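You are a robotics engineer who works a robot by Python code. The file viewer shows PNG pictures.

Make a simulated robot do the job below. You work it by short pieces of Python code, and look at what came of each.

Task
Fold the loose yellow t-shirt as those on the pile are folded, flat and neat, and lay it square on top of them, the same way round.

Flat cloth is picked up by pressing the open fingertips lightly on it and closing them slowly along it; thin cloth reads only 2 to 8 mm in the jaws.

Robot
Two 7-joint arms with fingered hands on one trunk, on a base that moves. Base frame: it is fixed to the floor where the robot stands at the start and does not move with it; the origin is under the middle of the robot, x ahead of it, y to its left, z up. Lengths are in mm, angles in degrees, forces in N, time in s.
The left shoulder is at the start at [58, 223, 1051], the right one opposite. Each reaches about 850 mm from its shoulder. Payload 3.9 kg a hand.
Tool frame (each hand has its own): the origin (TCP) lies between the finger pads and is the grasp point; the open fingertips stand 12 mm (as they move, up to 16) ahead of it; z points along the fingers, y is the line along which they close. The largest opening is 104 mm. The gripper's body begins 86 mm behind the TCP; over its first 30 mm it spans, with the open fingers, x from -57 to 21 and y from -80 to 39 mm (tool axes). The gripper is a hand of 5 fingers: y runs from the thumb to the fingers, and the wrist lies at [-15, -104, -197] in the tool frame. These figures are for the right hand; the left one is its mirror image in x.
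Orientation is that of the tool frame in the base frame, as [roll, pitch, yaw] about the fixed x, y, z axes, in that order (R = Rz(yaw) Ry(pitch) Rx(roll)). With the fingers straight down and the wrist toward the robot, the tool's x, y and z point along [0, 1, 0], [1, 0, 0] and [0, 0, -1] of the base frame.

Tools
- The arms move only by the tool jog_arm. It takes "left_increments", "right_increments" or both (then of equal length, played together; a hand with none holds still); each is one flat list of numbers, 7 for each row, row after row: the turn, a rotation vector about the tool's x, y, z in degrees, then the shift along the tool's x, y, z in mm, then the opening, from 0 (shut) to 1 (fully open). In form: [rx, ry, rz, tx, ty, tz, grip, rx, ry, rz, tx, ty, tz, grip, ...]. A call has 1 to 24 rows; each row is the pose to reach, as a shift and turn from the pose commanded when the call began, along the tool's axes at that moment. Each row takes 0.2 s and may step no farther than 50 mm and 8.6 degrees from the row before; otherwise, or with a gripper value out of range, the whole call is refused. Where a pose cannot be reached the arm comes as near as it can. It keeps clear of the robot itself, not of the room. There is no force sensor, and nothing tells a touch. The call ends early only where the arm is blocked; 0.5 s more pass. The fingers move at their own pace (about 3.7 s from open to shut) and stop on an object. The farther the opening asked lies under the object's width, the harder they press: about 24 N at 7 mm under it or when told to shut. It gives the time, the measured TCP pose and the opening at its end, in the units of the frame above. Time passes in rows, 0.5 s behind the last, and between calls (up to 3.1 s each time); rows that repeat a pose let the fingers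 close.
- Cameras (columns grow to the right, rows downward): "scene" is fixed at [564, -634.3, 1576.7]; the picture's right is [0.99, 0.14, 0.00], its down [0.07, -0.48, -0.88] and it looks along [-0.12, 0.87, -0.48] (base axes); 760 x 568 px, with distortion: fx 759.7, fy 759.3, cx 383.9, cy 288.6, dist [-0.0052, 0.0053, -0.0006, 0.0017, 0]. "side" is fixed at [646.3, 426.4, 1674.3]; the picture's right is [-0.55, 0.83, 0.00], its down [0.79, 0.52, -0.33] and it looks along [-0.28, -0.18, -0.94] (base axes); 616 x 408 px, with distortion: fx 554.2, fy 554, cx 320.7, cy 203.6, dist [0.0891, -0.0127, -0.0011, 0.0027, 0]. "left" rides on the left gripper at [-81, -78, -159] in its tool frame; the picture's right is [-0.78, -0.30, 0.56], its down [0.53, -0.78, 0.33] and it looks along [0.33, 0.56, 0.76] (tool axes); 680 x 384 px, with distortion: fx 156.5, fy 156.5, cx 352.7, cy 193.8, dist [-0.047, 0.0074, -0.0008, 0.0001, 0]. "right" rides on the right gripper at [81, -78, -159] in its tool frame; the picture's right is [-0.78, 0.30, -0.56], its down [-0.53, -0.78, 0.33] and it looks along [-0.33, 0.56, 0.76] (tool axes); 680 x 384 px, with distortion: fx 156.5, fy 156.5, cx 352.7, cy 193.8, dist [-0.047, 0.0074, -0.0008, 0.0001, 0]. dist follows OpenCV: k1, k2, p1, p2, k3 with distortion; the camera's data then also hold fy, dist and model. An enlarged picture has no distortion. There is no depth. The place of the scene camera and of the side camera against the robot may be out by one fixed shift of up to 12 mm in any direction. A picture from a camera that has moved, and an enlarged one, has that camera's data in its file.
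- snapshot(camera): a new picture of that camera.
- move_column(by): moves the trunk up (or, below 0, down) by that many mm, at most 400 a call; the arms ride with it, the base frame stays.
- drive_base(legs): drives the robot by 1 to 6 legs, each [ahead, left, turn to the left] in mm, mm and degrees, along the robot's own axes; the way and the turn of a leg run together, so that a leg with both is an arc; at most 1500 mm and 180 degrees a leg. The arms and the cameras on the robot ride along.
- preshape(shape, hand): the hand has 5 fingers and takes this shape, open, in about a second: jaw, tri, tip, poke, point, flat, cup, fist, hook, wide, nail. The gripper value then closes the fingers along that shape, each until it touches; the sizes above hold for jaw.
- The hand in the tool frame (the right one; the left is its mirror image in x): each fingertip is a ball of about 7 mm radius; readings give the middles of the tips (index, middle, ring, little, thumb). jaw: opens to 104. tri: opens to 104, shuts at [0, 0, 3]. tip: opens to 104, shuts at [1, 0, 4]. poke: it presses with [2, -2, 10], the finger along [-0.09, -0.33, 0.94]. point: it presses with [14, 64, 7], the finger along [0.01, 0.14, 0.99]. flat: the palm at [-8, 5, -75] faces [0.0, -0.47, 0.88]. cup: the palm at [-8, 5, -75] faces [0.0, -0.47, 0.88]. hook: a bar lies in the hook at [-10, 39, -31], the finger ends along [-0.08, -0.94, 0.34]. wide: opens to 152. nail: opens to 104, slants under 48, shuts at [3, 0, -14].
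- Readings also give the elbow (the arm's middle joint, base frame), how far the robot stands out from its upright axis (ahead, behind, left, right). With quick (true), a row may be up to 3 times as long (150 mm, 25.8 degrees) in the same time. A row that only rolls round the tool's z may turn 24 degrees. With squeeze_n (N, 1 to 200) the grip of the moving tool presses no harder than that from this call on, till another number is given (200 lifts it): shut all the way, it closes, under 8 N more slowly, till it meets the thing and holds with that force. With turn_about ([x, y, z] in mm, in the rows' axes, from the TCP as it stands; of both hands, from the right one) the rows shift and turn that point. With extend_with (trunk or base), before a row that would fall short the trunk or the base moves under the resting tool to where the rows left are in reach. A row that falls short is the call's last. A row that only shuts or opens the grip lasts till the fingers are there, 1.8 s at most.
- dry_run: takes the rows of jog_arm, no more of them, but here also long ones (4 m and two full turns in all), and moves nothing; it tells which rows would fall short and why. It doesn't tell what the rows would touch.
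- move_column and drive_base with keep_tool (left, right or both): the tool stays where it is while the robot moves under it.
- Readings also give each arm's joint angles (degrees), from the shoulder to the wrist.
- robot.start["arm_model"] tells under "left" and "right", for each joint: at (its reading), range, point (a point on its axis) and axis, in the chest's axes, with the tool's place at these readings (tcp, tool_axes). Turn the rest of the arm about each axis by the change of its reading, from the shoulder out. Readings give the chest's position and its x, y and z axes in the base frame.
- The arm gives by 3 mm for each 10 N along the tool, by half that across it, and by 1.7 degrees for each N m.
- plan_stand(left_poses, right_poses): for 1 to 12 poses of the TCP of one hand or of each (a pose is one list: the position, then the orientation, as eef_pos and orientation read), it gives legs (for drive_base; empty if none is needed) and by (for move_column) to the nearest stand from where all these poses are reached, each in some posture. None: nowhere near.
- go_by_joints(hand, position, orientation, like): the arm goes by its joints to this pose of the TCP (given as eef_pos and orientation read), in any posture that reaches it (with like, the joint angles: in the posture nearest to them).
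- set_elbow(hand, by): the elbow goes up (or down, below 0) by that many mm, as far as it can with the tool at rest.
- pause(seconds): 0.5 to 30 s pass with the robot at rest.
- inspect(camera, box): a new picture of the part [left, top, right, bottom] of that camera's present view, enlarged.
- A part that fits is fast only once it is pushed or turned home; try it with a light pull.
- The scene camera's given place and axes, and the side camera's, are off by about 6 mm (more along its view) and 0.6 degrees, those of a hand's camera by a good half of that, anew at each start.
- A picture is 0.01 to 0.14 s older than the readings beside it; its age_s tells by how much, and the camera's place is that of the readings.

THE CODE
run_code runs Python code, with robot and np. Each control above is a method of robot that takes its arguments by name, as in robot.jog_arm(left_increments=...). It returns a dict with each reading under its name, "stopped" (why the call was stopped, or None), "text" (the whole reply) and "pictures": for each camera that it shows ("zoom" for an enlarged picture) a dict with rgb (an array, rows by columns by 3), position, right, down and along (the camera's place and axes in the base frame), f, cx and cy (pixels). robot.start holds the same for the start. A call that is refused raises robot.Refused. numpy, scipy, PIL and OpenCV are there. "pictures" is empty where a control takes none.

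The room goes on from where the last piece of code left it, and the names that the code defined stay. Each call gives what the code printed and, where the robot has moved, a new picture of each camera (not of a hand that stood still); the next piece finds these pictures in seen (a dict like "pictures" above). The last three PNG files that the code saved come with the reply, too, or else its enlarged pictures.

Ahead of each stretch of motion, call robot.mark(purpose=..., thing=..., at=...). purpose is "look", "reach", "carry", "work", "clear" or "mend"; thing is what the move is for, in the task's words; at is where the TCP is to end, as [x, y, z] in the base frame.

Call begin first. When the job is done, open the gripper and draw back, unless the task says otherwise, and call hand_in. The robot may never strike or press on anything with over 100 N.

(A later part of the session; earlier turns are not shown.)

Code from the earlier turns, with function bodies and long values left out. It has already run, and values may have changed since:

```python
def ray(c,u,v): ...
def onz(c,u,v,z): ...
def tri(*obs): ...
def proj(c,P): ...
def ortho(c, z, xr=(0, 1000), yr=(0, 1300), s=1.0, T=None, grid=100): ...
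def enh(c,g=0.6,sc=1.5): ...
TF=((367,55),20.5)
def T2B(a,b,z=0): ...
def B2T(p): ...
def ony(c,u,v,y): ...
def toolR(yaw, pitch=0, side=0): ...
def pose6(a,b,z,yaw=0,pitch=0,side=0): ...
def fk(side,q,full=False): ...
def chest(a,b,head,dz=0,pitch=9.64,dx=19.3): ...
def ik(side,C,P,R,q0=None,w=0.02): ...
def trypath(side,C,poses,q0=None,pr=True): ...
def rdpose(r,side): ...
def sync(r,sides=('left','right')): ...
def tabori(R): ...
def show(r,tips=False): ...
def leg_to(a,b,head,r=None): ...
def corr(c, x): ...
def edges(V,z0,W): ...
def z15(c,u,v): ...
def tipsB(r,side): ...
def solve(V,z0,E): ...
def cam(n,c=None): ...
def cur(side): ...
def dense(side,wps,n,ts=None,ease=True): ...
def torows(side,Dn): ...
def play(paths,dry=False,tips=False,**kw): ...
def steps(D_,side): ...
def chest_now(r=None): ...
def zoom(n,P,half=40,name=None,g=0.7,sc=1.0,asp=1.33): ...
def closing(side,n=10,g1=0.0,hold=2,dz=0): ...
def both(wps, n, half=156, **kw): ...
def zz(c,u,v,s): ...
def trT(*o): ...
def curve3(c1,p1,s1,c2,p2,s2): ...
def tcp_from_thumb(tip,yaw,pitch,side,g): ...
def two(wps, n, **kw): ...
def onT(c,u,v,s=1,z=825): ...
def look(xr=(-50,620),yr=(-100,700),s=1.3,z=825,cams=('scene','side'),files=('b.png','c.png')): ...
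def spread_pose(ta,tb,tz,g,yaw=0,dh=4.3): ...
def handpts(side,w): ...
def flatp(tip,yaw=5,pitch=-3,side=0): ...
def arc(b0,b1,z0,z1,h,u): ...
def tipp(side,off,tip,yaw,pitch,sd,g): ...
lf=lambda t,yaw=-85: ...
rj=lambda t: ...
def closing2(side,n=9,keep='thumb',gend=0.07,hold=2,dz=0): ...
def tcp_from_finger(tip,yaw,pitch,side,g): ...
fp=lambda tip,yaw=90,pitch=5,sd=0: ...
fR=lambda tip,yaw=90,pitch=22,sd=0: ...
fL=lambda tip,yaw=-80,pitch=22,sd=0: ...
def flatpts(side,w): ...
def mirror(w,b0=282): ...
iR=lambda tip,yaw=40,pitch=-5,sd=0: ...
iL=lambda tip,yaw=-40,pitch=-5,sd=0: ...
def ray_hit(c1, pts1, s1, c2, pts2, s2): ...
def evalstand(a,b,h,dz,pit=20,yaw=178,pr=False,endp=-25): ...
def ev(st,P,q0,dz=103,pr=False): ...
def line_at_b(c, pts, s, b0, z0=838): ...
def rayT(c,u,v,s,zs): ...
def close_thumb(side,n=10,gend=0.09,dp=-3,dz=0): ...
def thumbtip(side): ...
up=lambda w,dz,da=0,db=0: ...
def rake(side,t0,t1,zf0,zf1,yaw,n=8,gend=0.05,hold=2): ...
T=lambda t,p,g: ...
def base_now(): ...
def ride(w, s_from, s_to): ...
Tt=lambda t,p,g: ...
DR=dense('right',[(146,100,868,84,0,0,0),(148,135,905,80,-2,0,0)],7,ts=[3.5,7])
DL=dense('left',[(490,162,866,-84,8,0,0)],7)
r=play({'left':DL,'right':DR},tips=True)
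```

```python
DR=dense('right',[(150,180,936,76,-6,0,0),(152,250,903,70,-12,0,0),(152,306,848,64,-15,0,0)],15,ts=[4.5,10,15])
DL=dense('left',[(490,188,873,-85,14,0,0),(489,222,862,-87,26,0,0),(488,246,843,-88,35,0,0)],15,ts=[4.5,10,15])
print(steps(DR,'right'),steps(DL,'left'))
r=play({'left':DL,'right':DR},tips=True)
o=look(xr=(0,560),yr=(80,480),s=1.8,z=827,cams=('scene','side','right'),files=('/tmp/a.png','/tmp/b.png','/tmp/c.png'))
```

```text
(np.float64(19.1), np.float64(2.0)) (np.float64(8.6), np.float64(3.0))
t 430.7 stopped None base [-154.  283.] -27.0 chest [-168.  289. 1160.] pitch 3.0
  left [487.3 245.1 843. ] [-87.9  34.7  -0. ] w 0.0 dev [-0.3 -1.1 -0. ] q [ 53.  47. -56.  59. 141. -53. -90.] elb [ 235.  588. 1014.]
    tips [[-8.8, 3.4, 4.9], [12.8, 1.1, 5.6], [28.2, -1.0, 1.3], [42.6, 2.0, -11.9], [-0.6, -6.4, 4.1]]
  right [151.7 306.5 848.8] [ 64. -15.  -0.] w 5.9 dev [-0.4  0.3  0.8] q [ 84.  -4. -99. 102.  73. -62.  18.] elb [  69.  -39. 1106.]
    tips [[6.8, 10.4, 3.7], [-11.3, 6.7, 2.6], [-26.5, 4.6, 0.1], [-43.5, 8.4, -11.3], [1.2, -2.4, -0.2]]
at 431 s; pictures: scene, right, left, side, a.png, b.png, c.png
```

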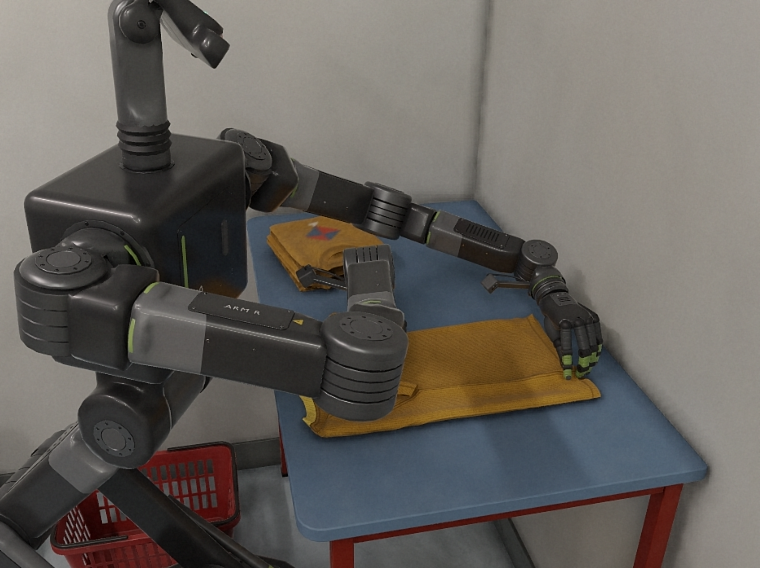

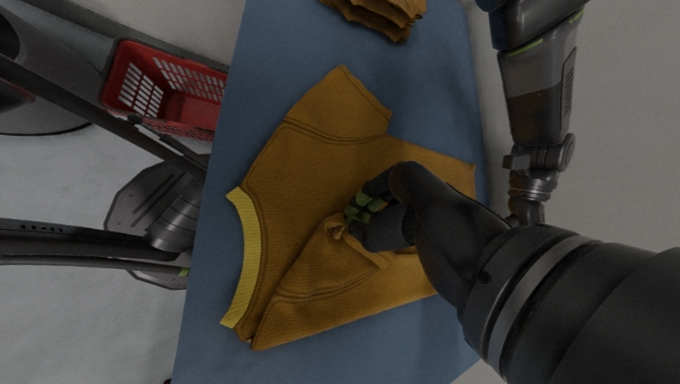

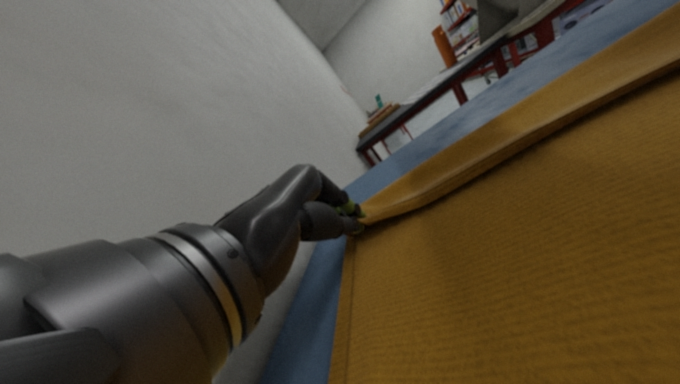

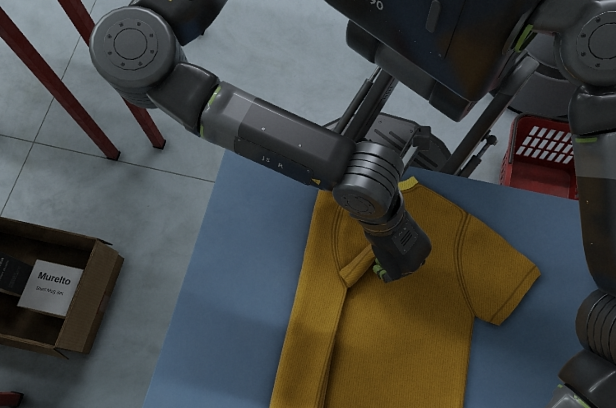

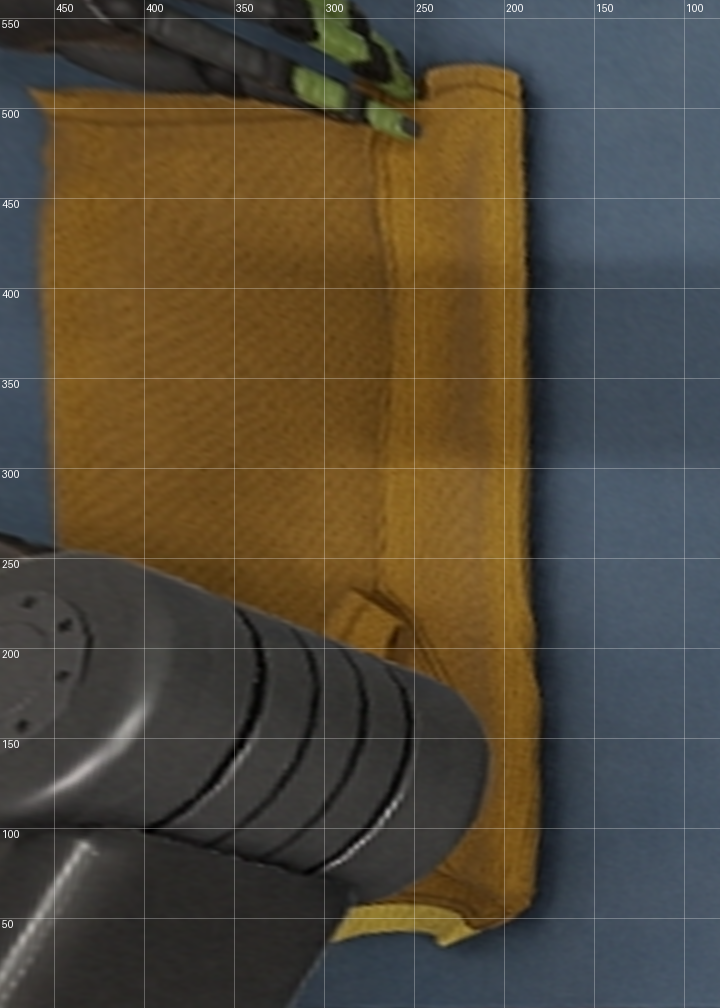

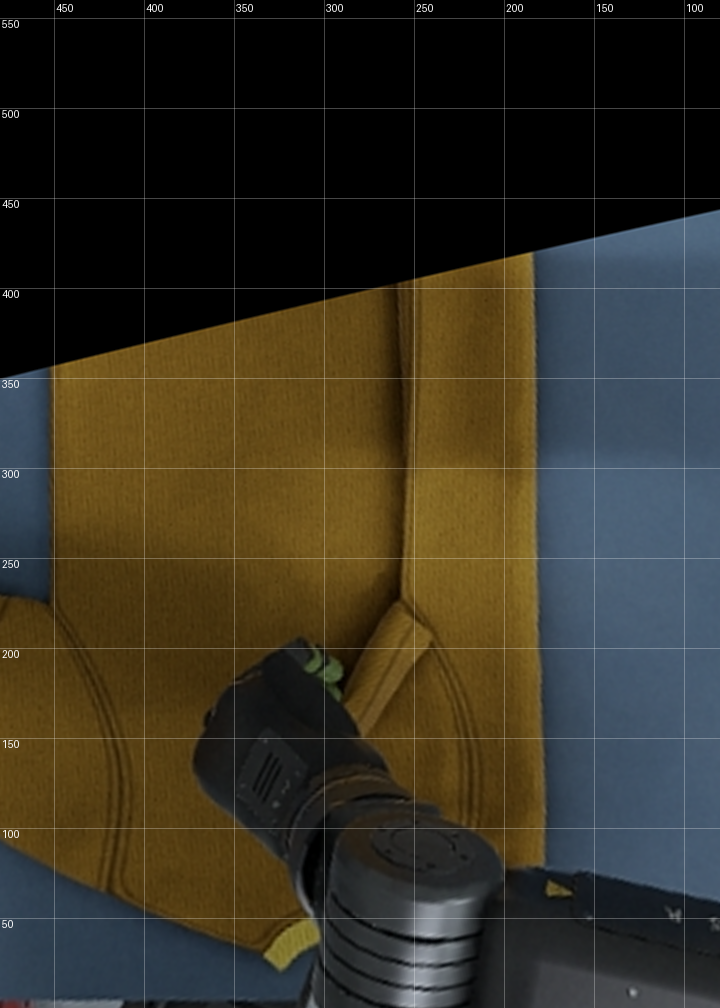

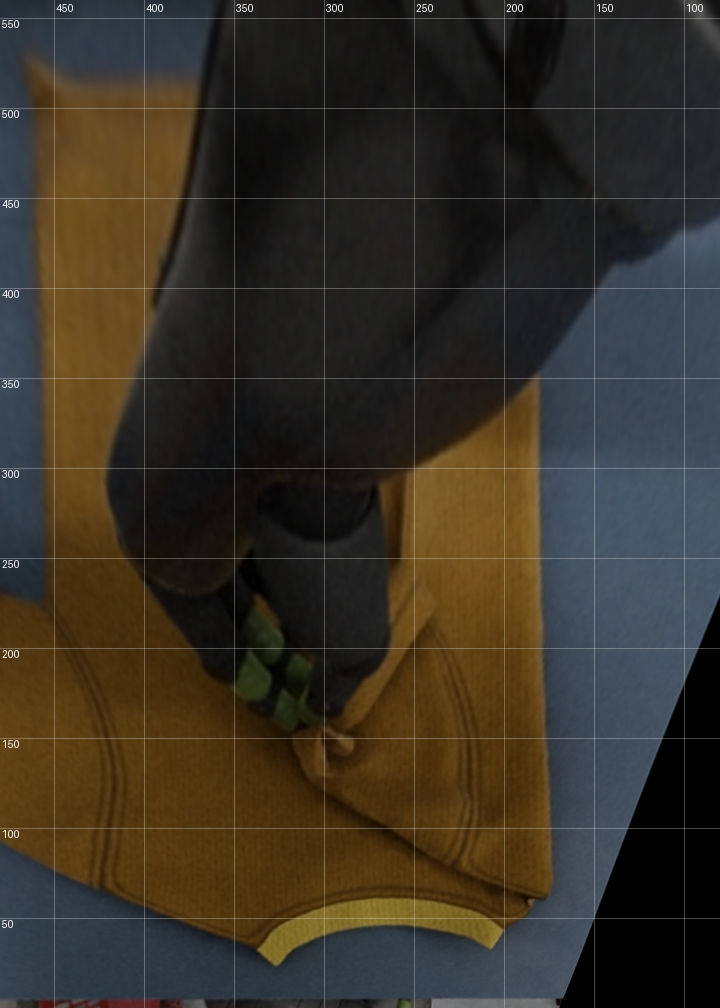

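```python
tR=thumbtip('right');print(tR)
wR=[tcp_from_thumb(tR+[0,0,2],64,-8,0,0.2),tcp_from_thumb(tR+[-4,-8,22],62,0,0,0.36),tcp_from_thumb(tR+[-35,-95,50],60,8,0,0.6)]
DR=dense('right',wR,12,ts=[3.5,6.5,12]);print(steps(DR,'right'))
r=play({'right':DR},tips=True)
print(B2T(tipsB(r,'right')[1]))
c1=zoom('right',T2B(170,290,832),half=55,name='/tmp/a.png',sc=1.3)
c3=zoom('side',T2B(170,290,832),half=50,name='/tmp/b.png',sc=1.5)
ortho(c3,830,xr=(70,270),yr=(190,390),s=4,T=TF,grid=50).save('/tmp/c.png')
```

```text
[148.4838685  298.79086209 847.04336536]
(np.float64(19.5), np.float64(3.7))
t 433.6 stopped None base [-154.  283.] -27.0 chest [-169.  288. 1160.] pitch 3.0
  left [487.3 245.7 843.6] [-87.9  34.7  -0. ] w 0.0 dev [-0.5 -0.5  0.6] q [ 53.  47. -56.  59. 141. -54. -91.] elb [ 235.  588. 1014.]
    tips [[-8.8, 3.4, 4.9], [12.8, 1.1, 5.6], [28.2, -1.0, 1.3], [42.6, 2.0, -11.9], [-0.6, -6.4, 4.1]]
  right [131.6 237.  906.3] [60.2  8.  -0.2] w 62.4 dev [-0.9  0.1  0.9] q [ 77.  25. -90. 126.  62. -50.  18.] elb [ -27. -169. 1076.]
    tips [[5.9, 37.6, 3.9], [-11.3, 37.0, 4.3], [-27.6, 38.4, 1.1], [-42.8, 41.0, -12.2], [0.2, -38.7, 3.9]]
[159.94797507 263.70839588 907.23069097]
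at 434 s; pictures: scene, right, side, a.png, b.png, c.png
```

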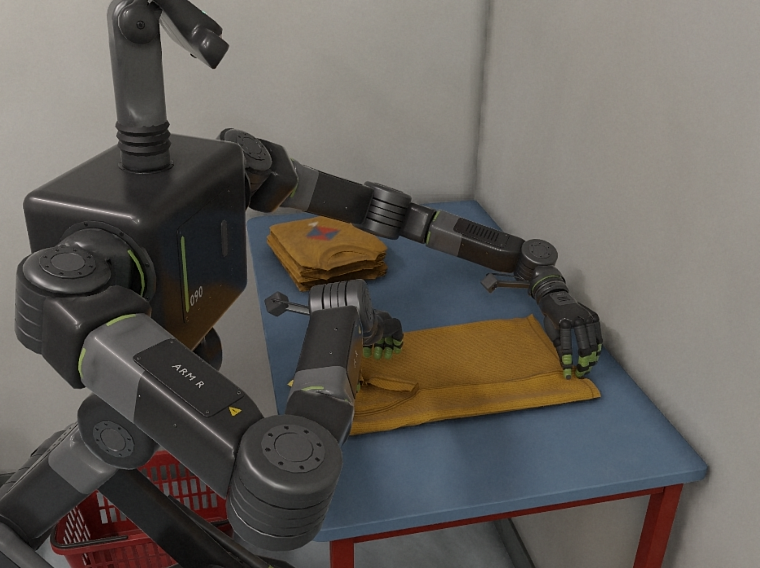

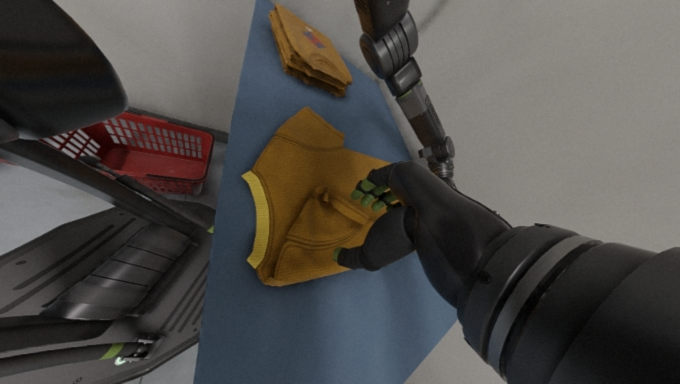

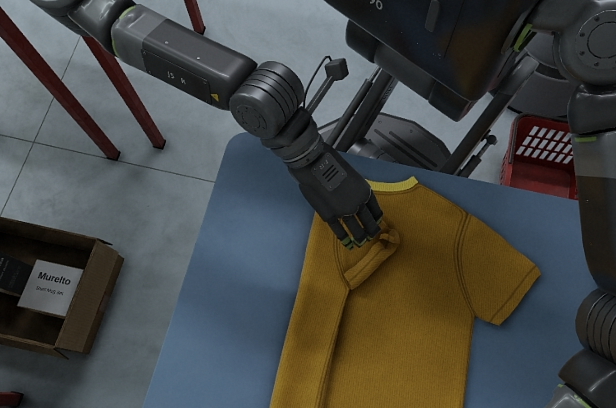

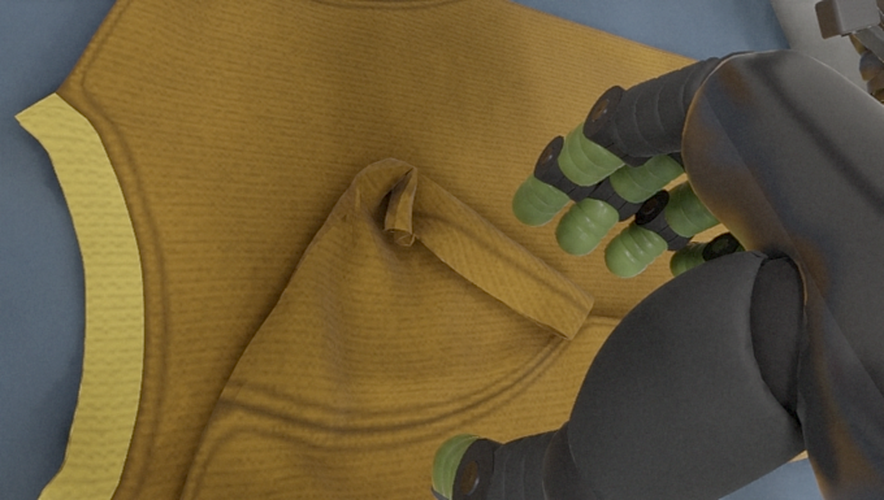

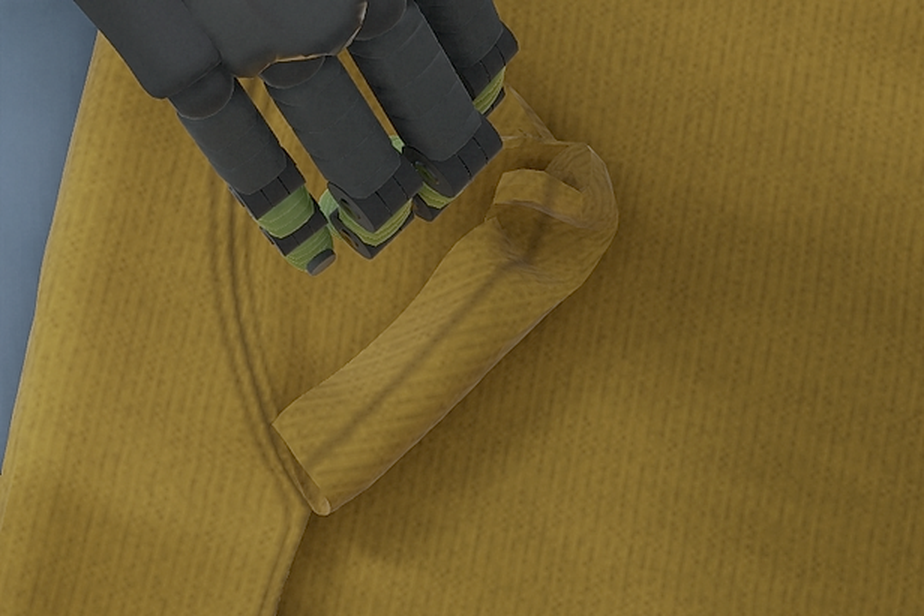

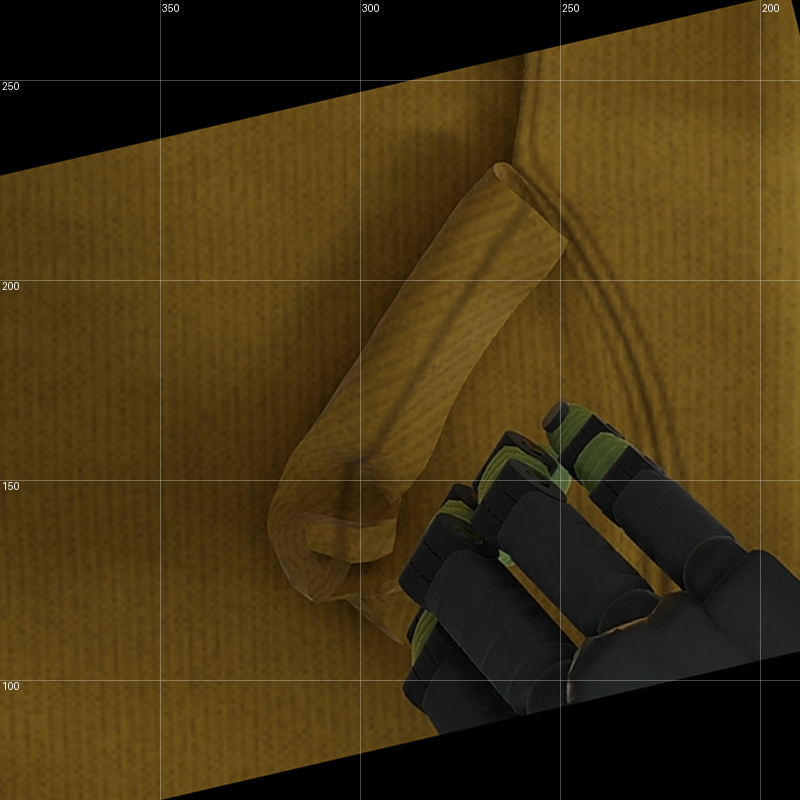

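```python
mR=lambda tip,yaw=60,p=-14,g=0.6:tipp('right',(-11,g*52+7.5,4),tip,yaw,p,0,g)
wR=[mR((136,264,860),60,-8),mR((138,267,836.5)),mR((155,297,835.5)),mR((172,326,834.5)),mR((182,343,835)),mR((190,356,870),60,-10)]
DR=dense('right',wR,19,ts=[4,7,10.5,14,16,19],ease=False);print(steps(DR,'right'))
robot.mark(purpose='work',thing='right sleeve of the yellow t-shirt (smooth the cuff)',at=[float(x) for x in T2B(*wR[-1][:3])])
r=play({'right':DR},tips=True)
c1=zoom('right',T2B(170,290,832),half=80,name='/tmp/a.png',sc=1.3)
ortho(c1,829,xr=(30,280),yr=(150,400),s=3.5,T=TF,grid=50).save('/tmp/c.png')
```

```text
(np.float64(16.2), np.float64(4.9))
t 437.8 stopped None base [-154.  283.] -27.0 chest [-168.  289. 1160.] pitch 3.0
  left [487.2 245.4 843.5] [-87.9  34.7  -0. ] w 0.0 dev [-0.5 -0.8  0.5] q [ 52.  47. -56.  59. 141. -53. -90.] elb [ 235.  588. 1015.]
    tips [[-8.8, 3.4, 4.9], [12.8, 1.1, 5.6], [28.2, -1.0, 1.3], [42.6, 2.0, -11.9], [-0.6, -6.4, 4.1]]
  right [161.7 328.6 881.5] [60.1 -9.9 -0. ] w 62.7 dev [ 0.1 -0.5  0.8] q [ 78.  -4. -90. 103.  67. -69.  21.] elb [  64.  -34. 1077.]
    tips [[5.9, 37.6, 3.9], [-11.3, 37.0, 4.3], [-27.6, 38.4, 1.1], [-42.8, 41.0, -12.2], [0.2, -38.7, 3.9]]
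at 438 s; pictures: scene, right, side, a.png, c.png
```

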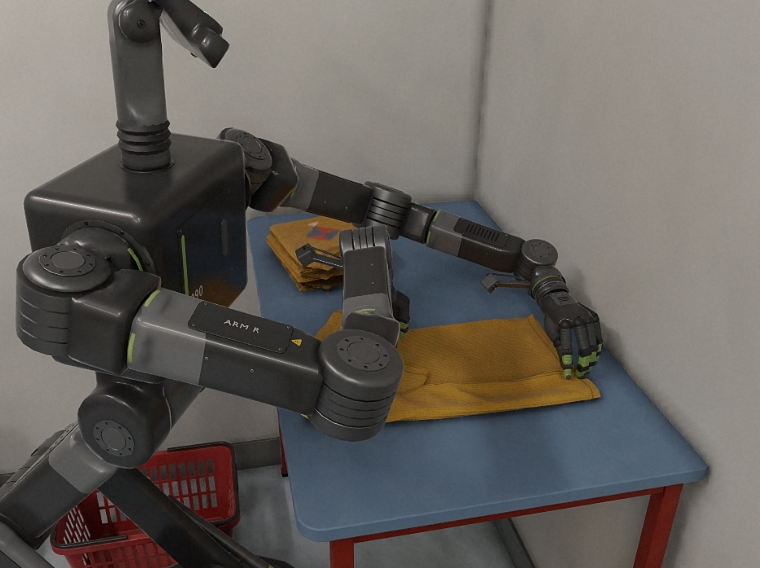

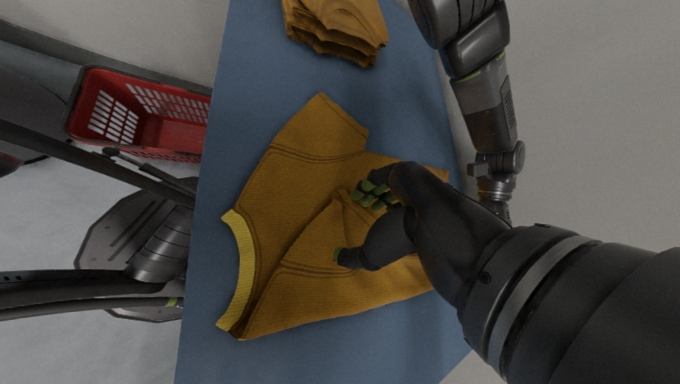

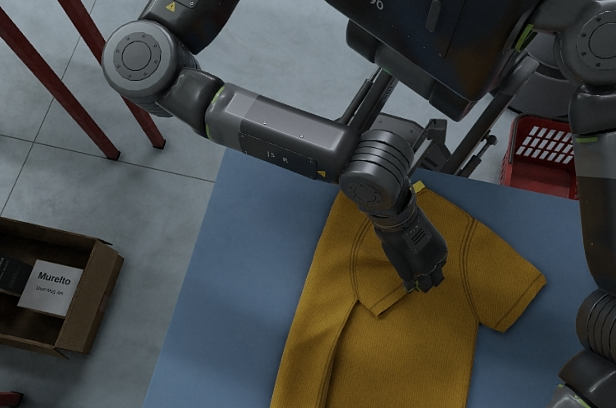

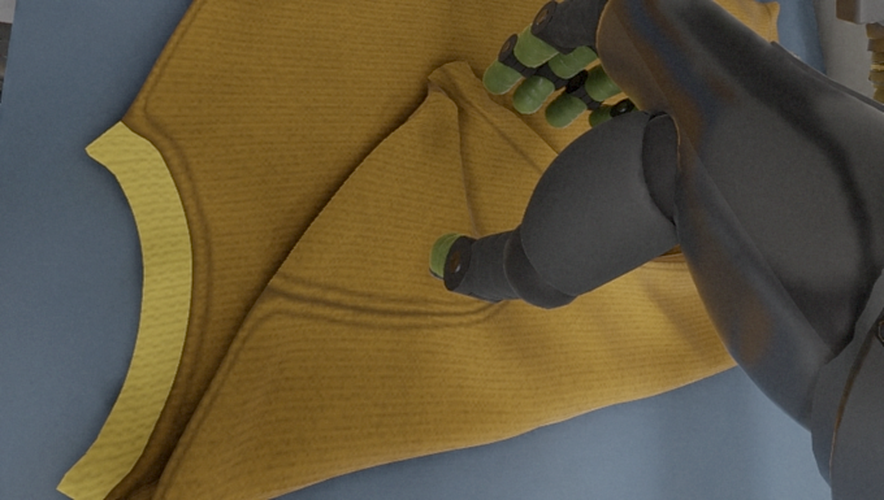

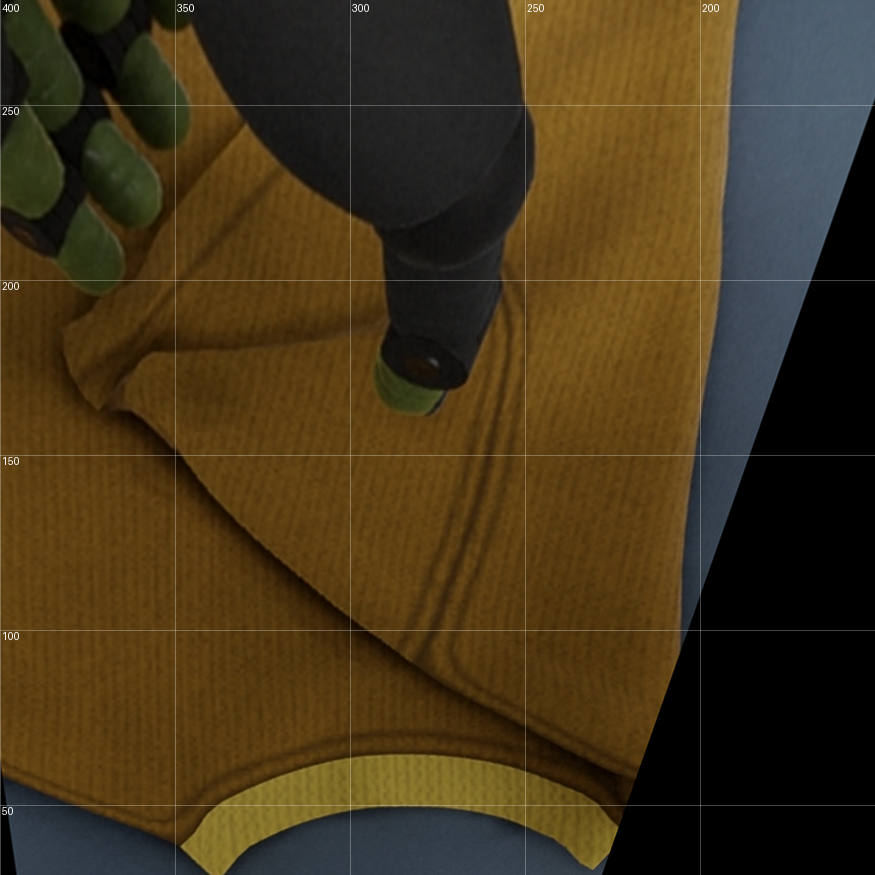

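```python
g0,g1=0.645,0.97
ft=(100,340,830.3)
def spreadR(g,dz=0,yaw=93):
    p=np.degrees(np.arcsin((830.3-832.0+0.7)/(104*g+15)));return tcp_from_finger((ft[0],ft[1],ft[2]+dz),yaw,p,0,g)
print(handpts('right',spreadR(g0)),handpts('right',spreadR(g1)))
DR=dense('right',[spreadR(g0,30),spreadR(g0)],11,ts=[6,11])
DR=np.vstack([DR,[spreadR(g) for g in np.linspace(g0,g1,8)[1:]],[spreadR(g1)],[spreadR(g1,dz) for dz in (4,14,30,45)]])
print(steps(DR,'right'));r=play({'right':DR},dry=True)
```

```text
{'index': array([ 94., 340., 830.]), 'middle': array([111., 341., 830.]), 'ring': array([128., 342., 834.]), 'little': array([143., 344., 846.]), 'thumb': array([104., 258., 832.]), 'midDIP': array([110., 356., 844.]), 'litPIP': array([147., 355., 869.]), 'midPIP': array([110., 357., 872.]), 'thumbIP': array([105., 253., 852.]), 'thumbMP': array([105., 251., 885.]), 'cam': array([ 25., 219., 994.]), 'wrist': array([ 122.,  198., 1033.])} {'index': array([ 94., 340., 830.]), 'middle': array([111., 341., 830.]), 'ring': array([128., 341., 834.]), 'little': array([143., 344., 846.]), 'thumb': array([106., 224., 832.]), 'midDIP': array([110., 356., 844.]), 'litPIP': array([147., 355., 869.]), 'midPIP': array([111., 350., 872.]), 'thumbIP': array([106., 224., 852.]), 'thumbMP': array([106., 229., 885.]), 'cam': array([ 26., 201., 994.]), 'wrist': array([ 123.,  181., 1032.])}
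(np.float64(16.0), np.float64(7.7))
every row is in reach
right fingertips at the last pose, as now bent (base frame): [[344.0, 388.0, 876.0], [359.0, 395.0, 876.0], [374.0, 402.0, 880.0], [387.0, 410.0, 892.0], [380.0, 320.0, 877.0]]
at 438 s; pictures: scene, side
```

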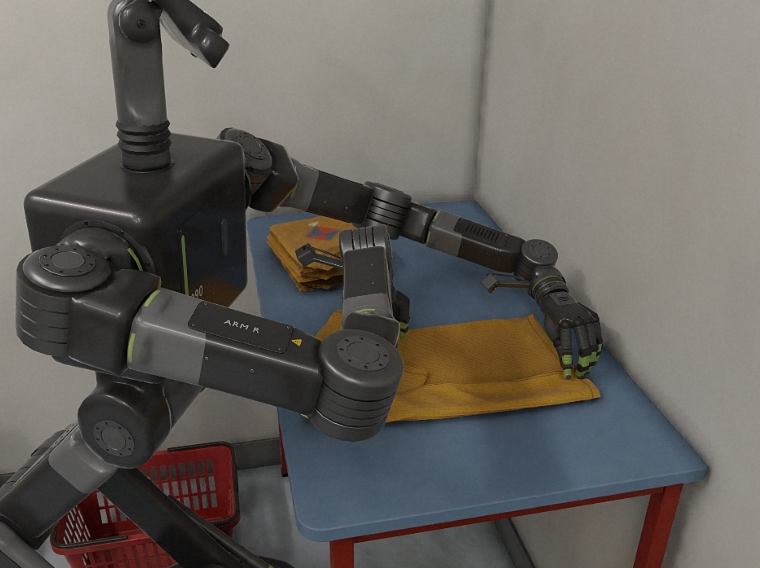

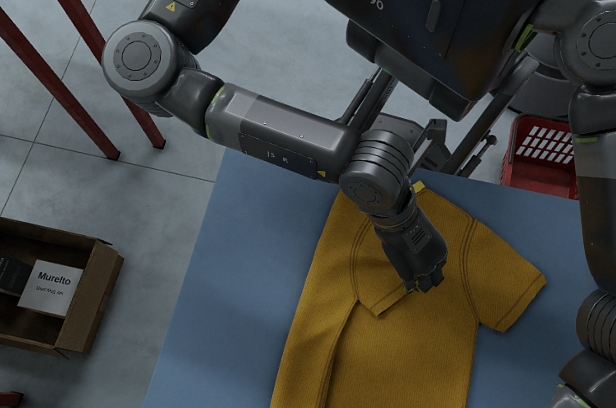

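```python
robot.mark(purpose='mend',thing='right fold of the yellow t-shirt (ease it back to width)',at=[float(x) for x in T2B(*spreadR(g1)[:3])])
r=play({'right':DR[:19]},tips=True)
print(B2T(tipsB(r,'right')[4]),B2T(tipsB(r,'right')[0]))
o=look(xr=(0,400),yr=(130,480),s=2.4,z=827,cams=('side','right'),files=('/tmp/b.png','/tmp/c.png'))
```

```text
t 442.1 stopped None base [-154.  283.] -27.0 chest [-169.  289. 1160.] pitch 3.0
  left [487.4 245.6 843.4] [-87.9  34.7  -0. ] w 0.0 dev [-0.4 -0.6  0.4] q [ 52.  47. -56.  59. 141. -54. -91.] elb [ 235.  588. 1015.]
    tips [[-8.8, 3.4, 4.9], [12.8, 1.1, 5.6], [28.2, -1.0, 1.3], [42.6, 2.0, -11.9], [-0.6, -6.4, 4.1]]
  right [102.8 282.1 835.1] [93.1 -0.7  0. ] w 95.8 dev [-0.2 -0.2  0.6] q [ 71.  11. -93. 110.  82. -57. -24.] elb [  14. -103. 1036.]
    tips [[5.7, 57.3, 3.1], [-11.3, 57.2, 3.9], [-28.4, 58.2, 0.2], [-43.1, 55.4, -18.3], [0.6, -58.2, 1.7]]
[105.33972856 223.90082678 834.11115632] [ 94.00247975 338.9303243  831.30019721]
at 442 s; pictures: scene, right, side, b.png, c.png
```

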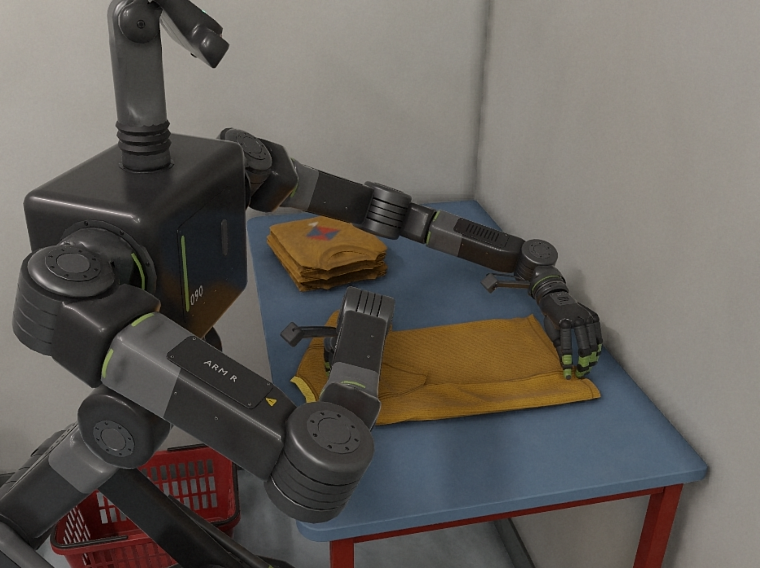

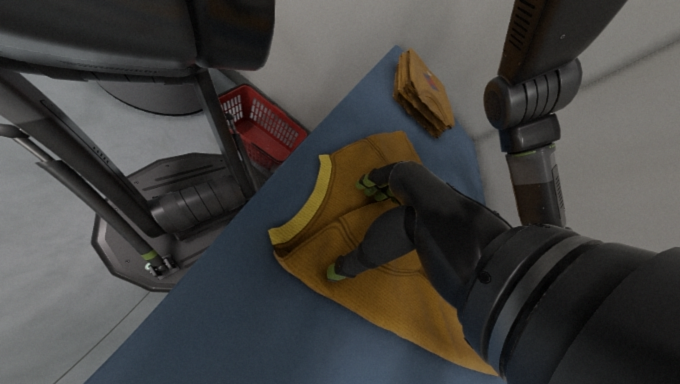

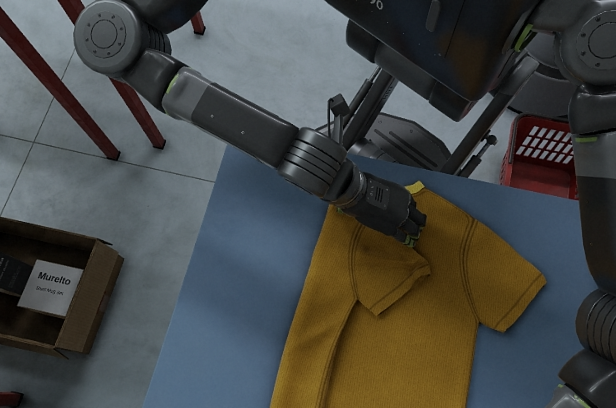

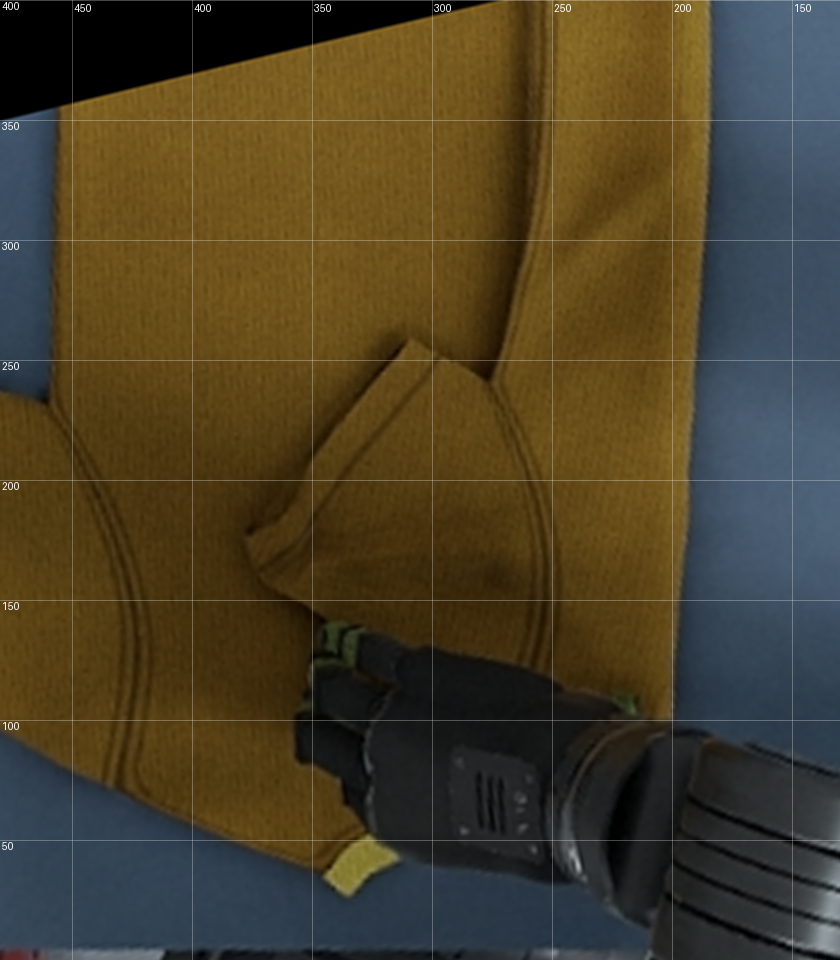

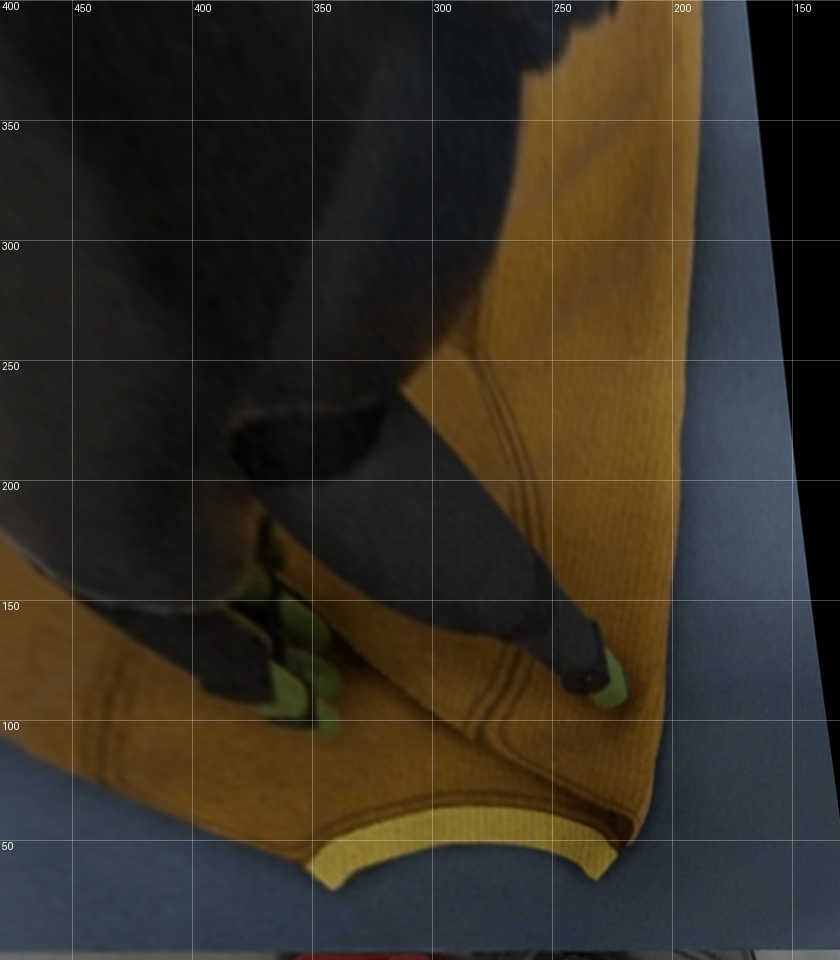

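```python
def spreadR(g,zt=831.0,zf=829.8,dz=0,yaw=93):
    p=np.degrees(np.arcsin((zf-zt+1.9)/(104*g+15)));return tcp_from_finger((ft[0],ft[1],zf+dz),yaw,p,0,g)
DR=[spreadR(0.97,841),spreadR(0.86,845),spreadR(0.76,845),spreadR(0.66,843),spreadR(0.62,838),spreadR(0.62,832),spreadR(0.62,830.8)]+[spreadR(g,830.8) for g in np.linspace(0.62,0.96,9)[1:]]
DR=np.array(DR);print(steps(DR,'right'))
r=play({'right':DR},tips=True)
print(B2T(tipsB(r,'right')[4]),B2T(tipsB(r,'right')[0]))
o=look(xr=(0,400),yr=(130,480),s=2.4,z=827,cams=('side','right'),files=('/tmp/b.png','/tmp/c.png'))
```

```text
(np.float64(6.4), np.float64(4.3))
t 445.6 stopped None base [-154.  283.] -27.0 chest [-169.  289. 1160.] pitch 3.0
  left [487.3 245.5 843.5] [-87.9  34.7  -0. ] w 0.0 dev [-0.4 -0.7  0.5] q [ 52.  47. -56.  59. 141. -54. -91.] elb [ 235.  588. 1015.]
    tips [[-8.8, 3.4, 4.9], [12.8, 1.1, 5.6], [28.2, -1.0, 1.3], [42.6, 2.0, -11.9], [-0.6, -6.4, 4.1]]
  right [102.9 283.  834.2] [93.2  0.3 -0.1] w 99.4 dev [-0.2  0.3  1.2] q [ 70.  11. -92. 110.  82. -57. -25.] elb [  11. -105. 1032.]
    tips [[6.1, 53.4, 4.1], [-11.3, 55.6, 3.1], [-28.4, 54.6, 0.4], [-43.3, 53.4, -16.9], [0.8, -56.8, 2.3]]
[105.29414817 226.23451795 831.60123648] [ 93.85257971 335.97485759 830.36901599]
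at 446 s; pictures: scene, right, side, b.png, c.png
```

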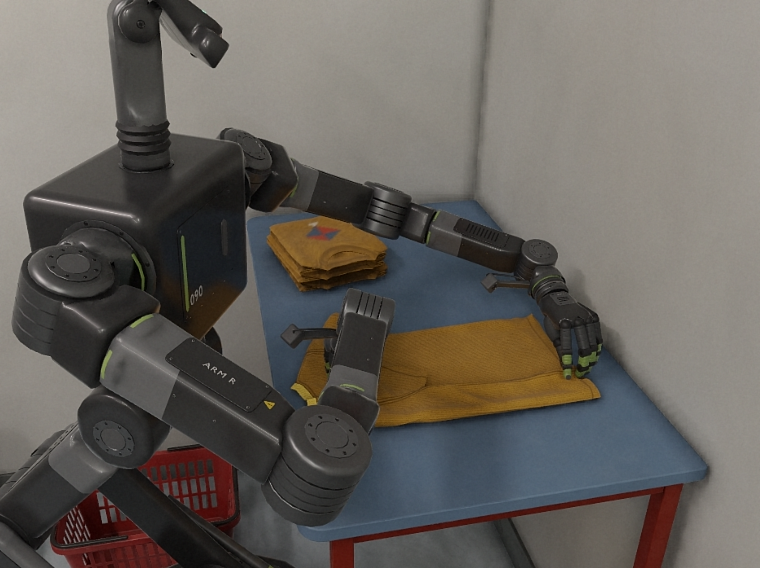

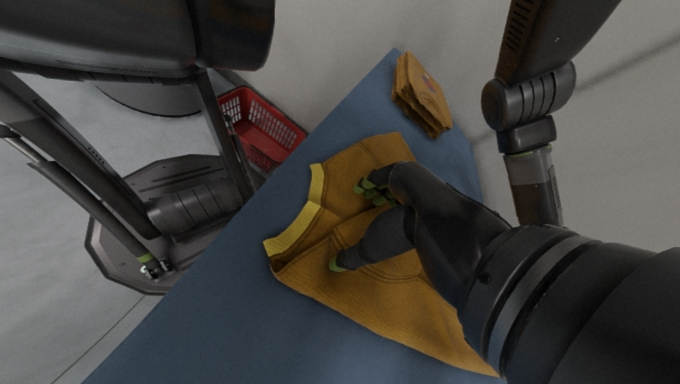

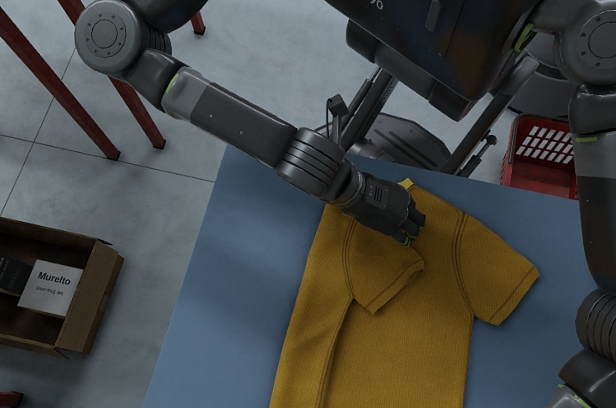

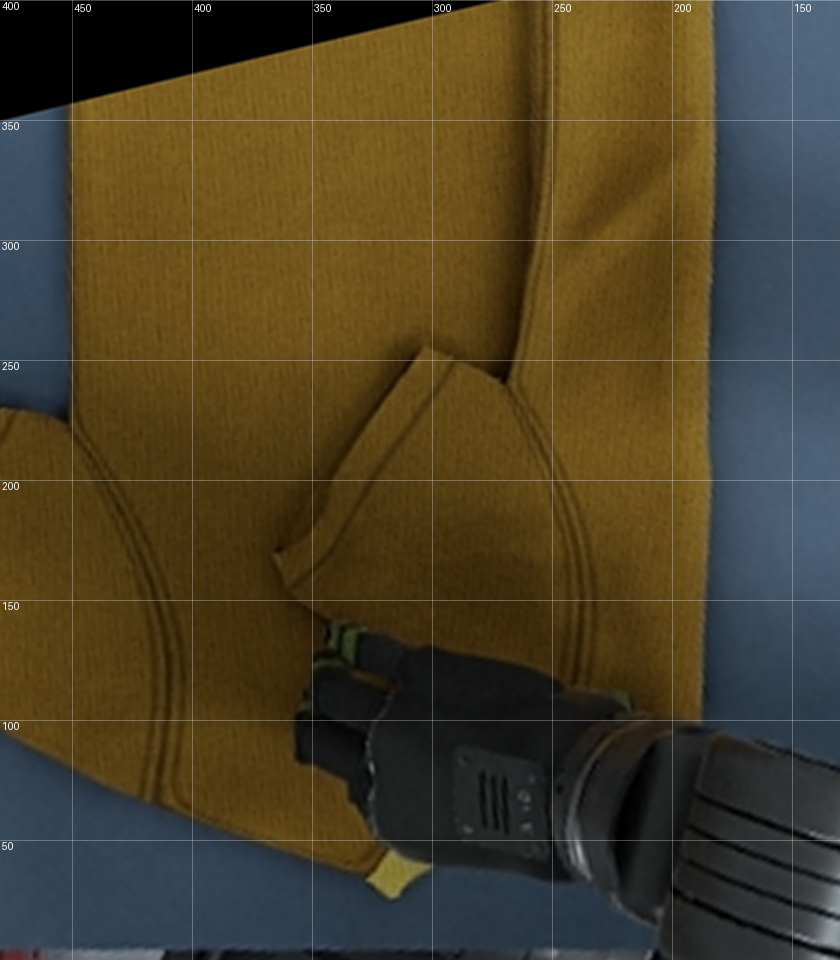

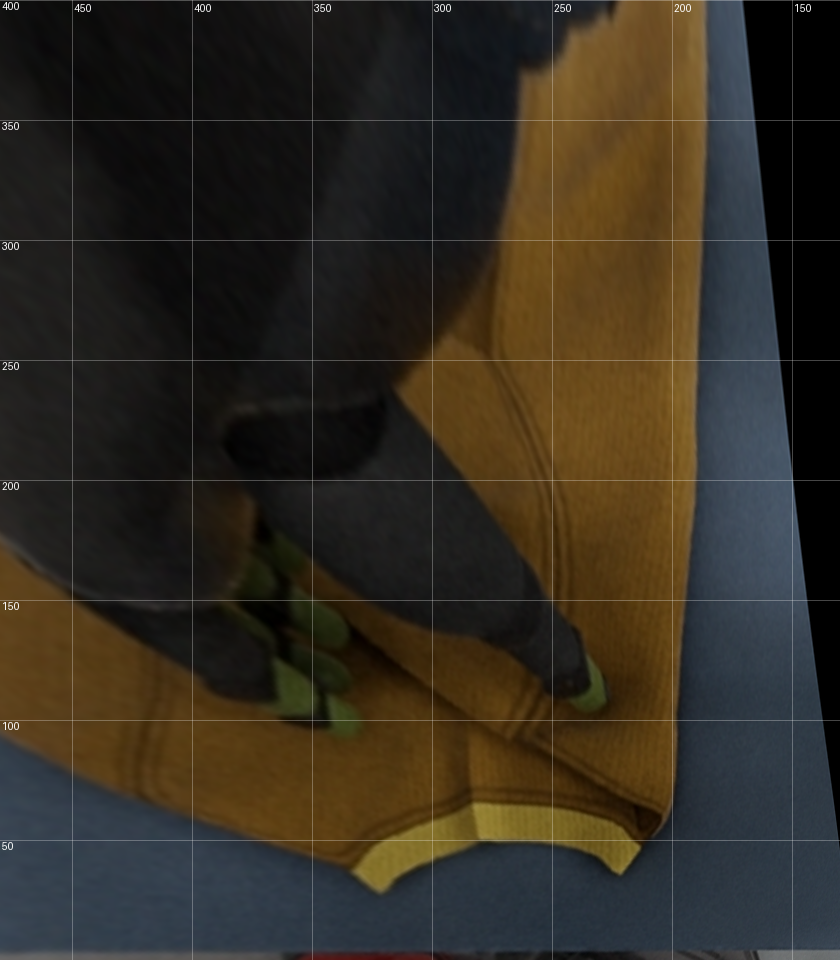

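```python
w0=spreadR(0.96,845);w1=list(w0);w1[1]+=9
mR=lambda tip,yaw=60,p=-14,g=0.6:tipp('right',(-11,g*52+7.5,4),tip,yaw,p,0,g)
DR=dense('right',[w0,w1,up(w1,25),[150,335,900,55,0,0,0.5]],14,ts=[2,5,8,14],ease=False);print(steps(DR,'right'))
r=play({'right':DR},tips=True)
c1=zoom('right',T2B(160,350,830),half=50,name='/tmp/a.png',sc=1.3)
c3=zoom('side',T2B(170,345,830),half=40,name='/tmp/b.png',sc=1.5)
o=look(xr=(0,400),yr=(130,480),s=2.4,z=827,cams=('right',),files=('/tmp/c.png',))
```

```text
(np.float64(17.5), np.float64(10.3))
Traceback (most recent call last):
  File "code189", line 4, in <module>
    r=play({'right':DR},tips=True)
  File "code13", line 27, in play
    r=robot.jog_arm(**{s+'_increments':torows(s,D_[k:k+24]) for s,D_ in paths.items()},**kw)
Refused: row 13 steps farther than a row can; nothing moved
at 446 s; pictures: scene, side
```

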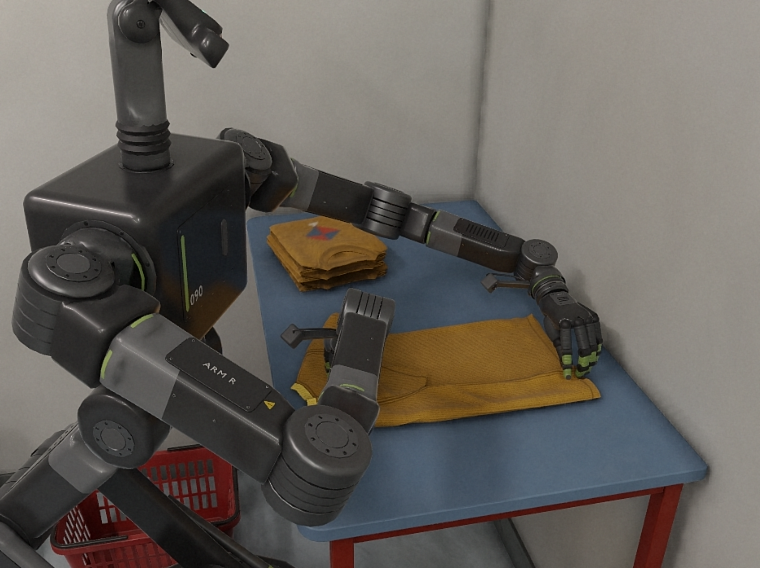

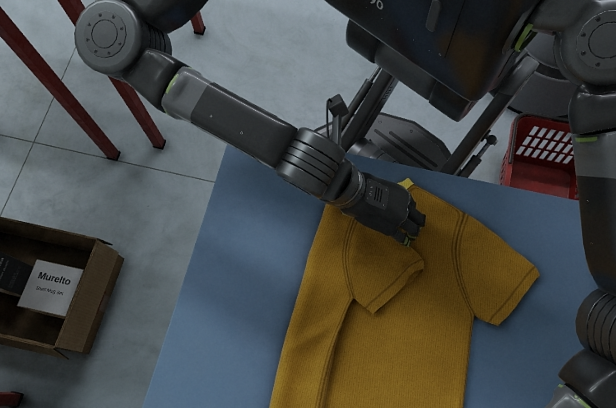

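```python
DR=dense('right',[w0,w1,up(w1,25),[115,310,900,40,8,0,0.5]],20,ts=[2,5,8,20],ease=False);print(steps(DR,'right'))
r=play({'right':DR},tips=True)
c1=zoom('right',T2B(130,310,830),half=70,name='/tmp/a.png',sc=1.3)
c3=zoom('side',T2B(170,345,830),half=40,name='/tmp/b.png',sc=1.5)
o=look(xr=(0,400),yr=(130,480),s=2.4,z=827,cams=('right',),files=('/tmp/c.png',))
```

```text
(np.float64(11.0), np.float64(8.0))
t 450.9 stopped None base [-154.  283.] -27.0 chest [-169.  289. 1160.] pitch 3.0
  left [487.2 245.5 843.5] [-87.9  34.7  -0. ] w 0.0 dev [-0.5 -0.7  0.5] q [ 53.  47. -56.  59. 141. -54. -90.] elb [ 236.  588. 1015.]
    tips [[-8.8, 3.4, 4.9], [12.8, 1.1, 5.6], [28.2, -1.0, 1.3], [42.6, 2.0, -11.9], [-0.6, -6.4, 4.1]]
  right [115.  309.9 900.2] [40.   8.1 -0.1] w 54.6 dev [ 0.  -0.   0.2] q [ 66.   7. -89. 130.  32. -76.  52.] elb [  15.  -82. 1013.]
    tips [[6.3, 33.8, 3.8], [-10.5, 32.9, 3.5], [-27.8, 34.1, -0.1], [-43.0, 34.3, -12.5], [0.1, -36.5, 2.4]]
at 451 s; pictures: scene, right, side, a.png, b.png, c.png
```

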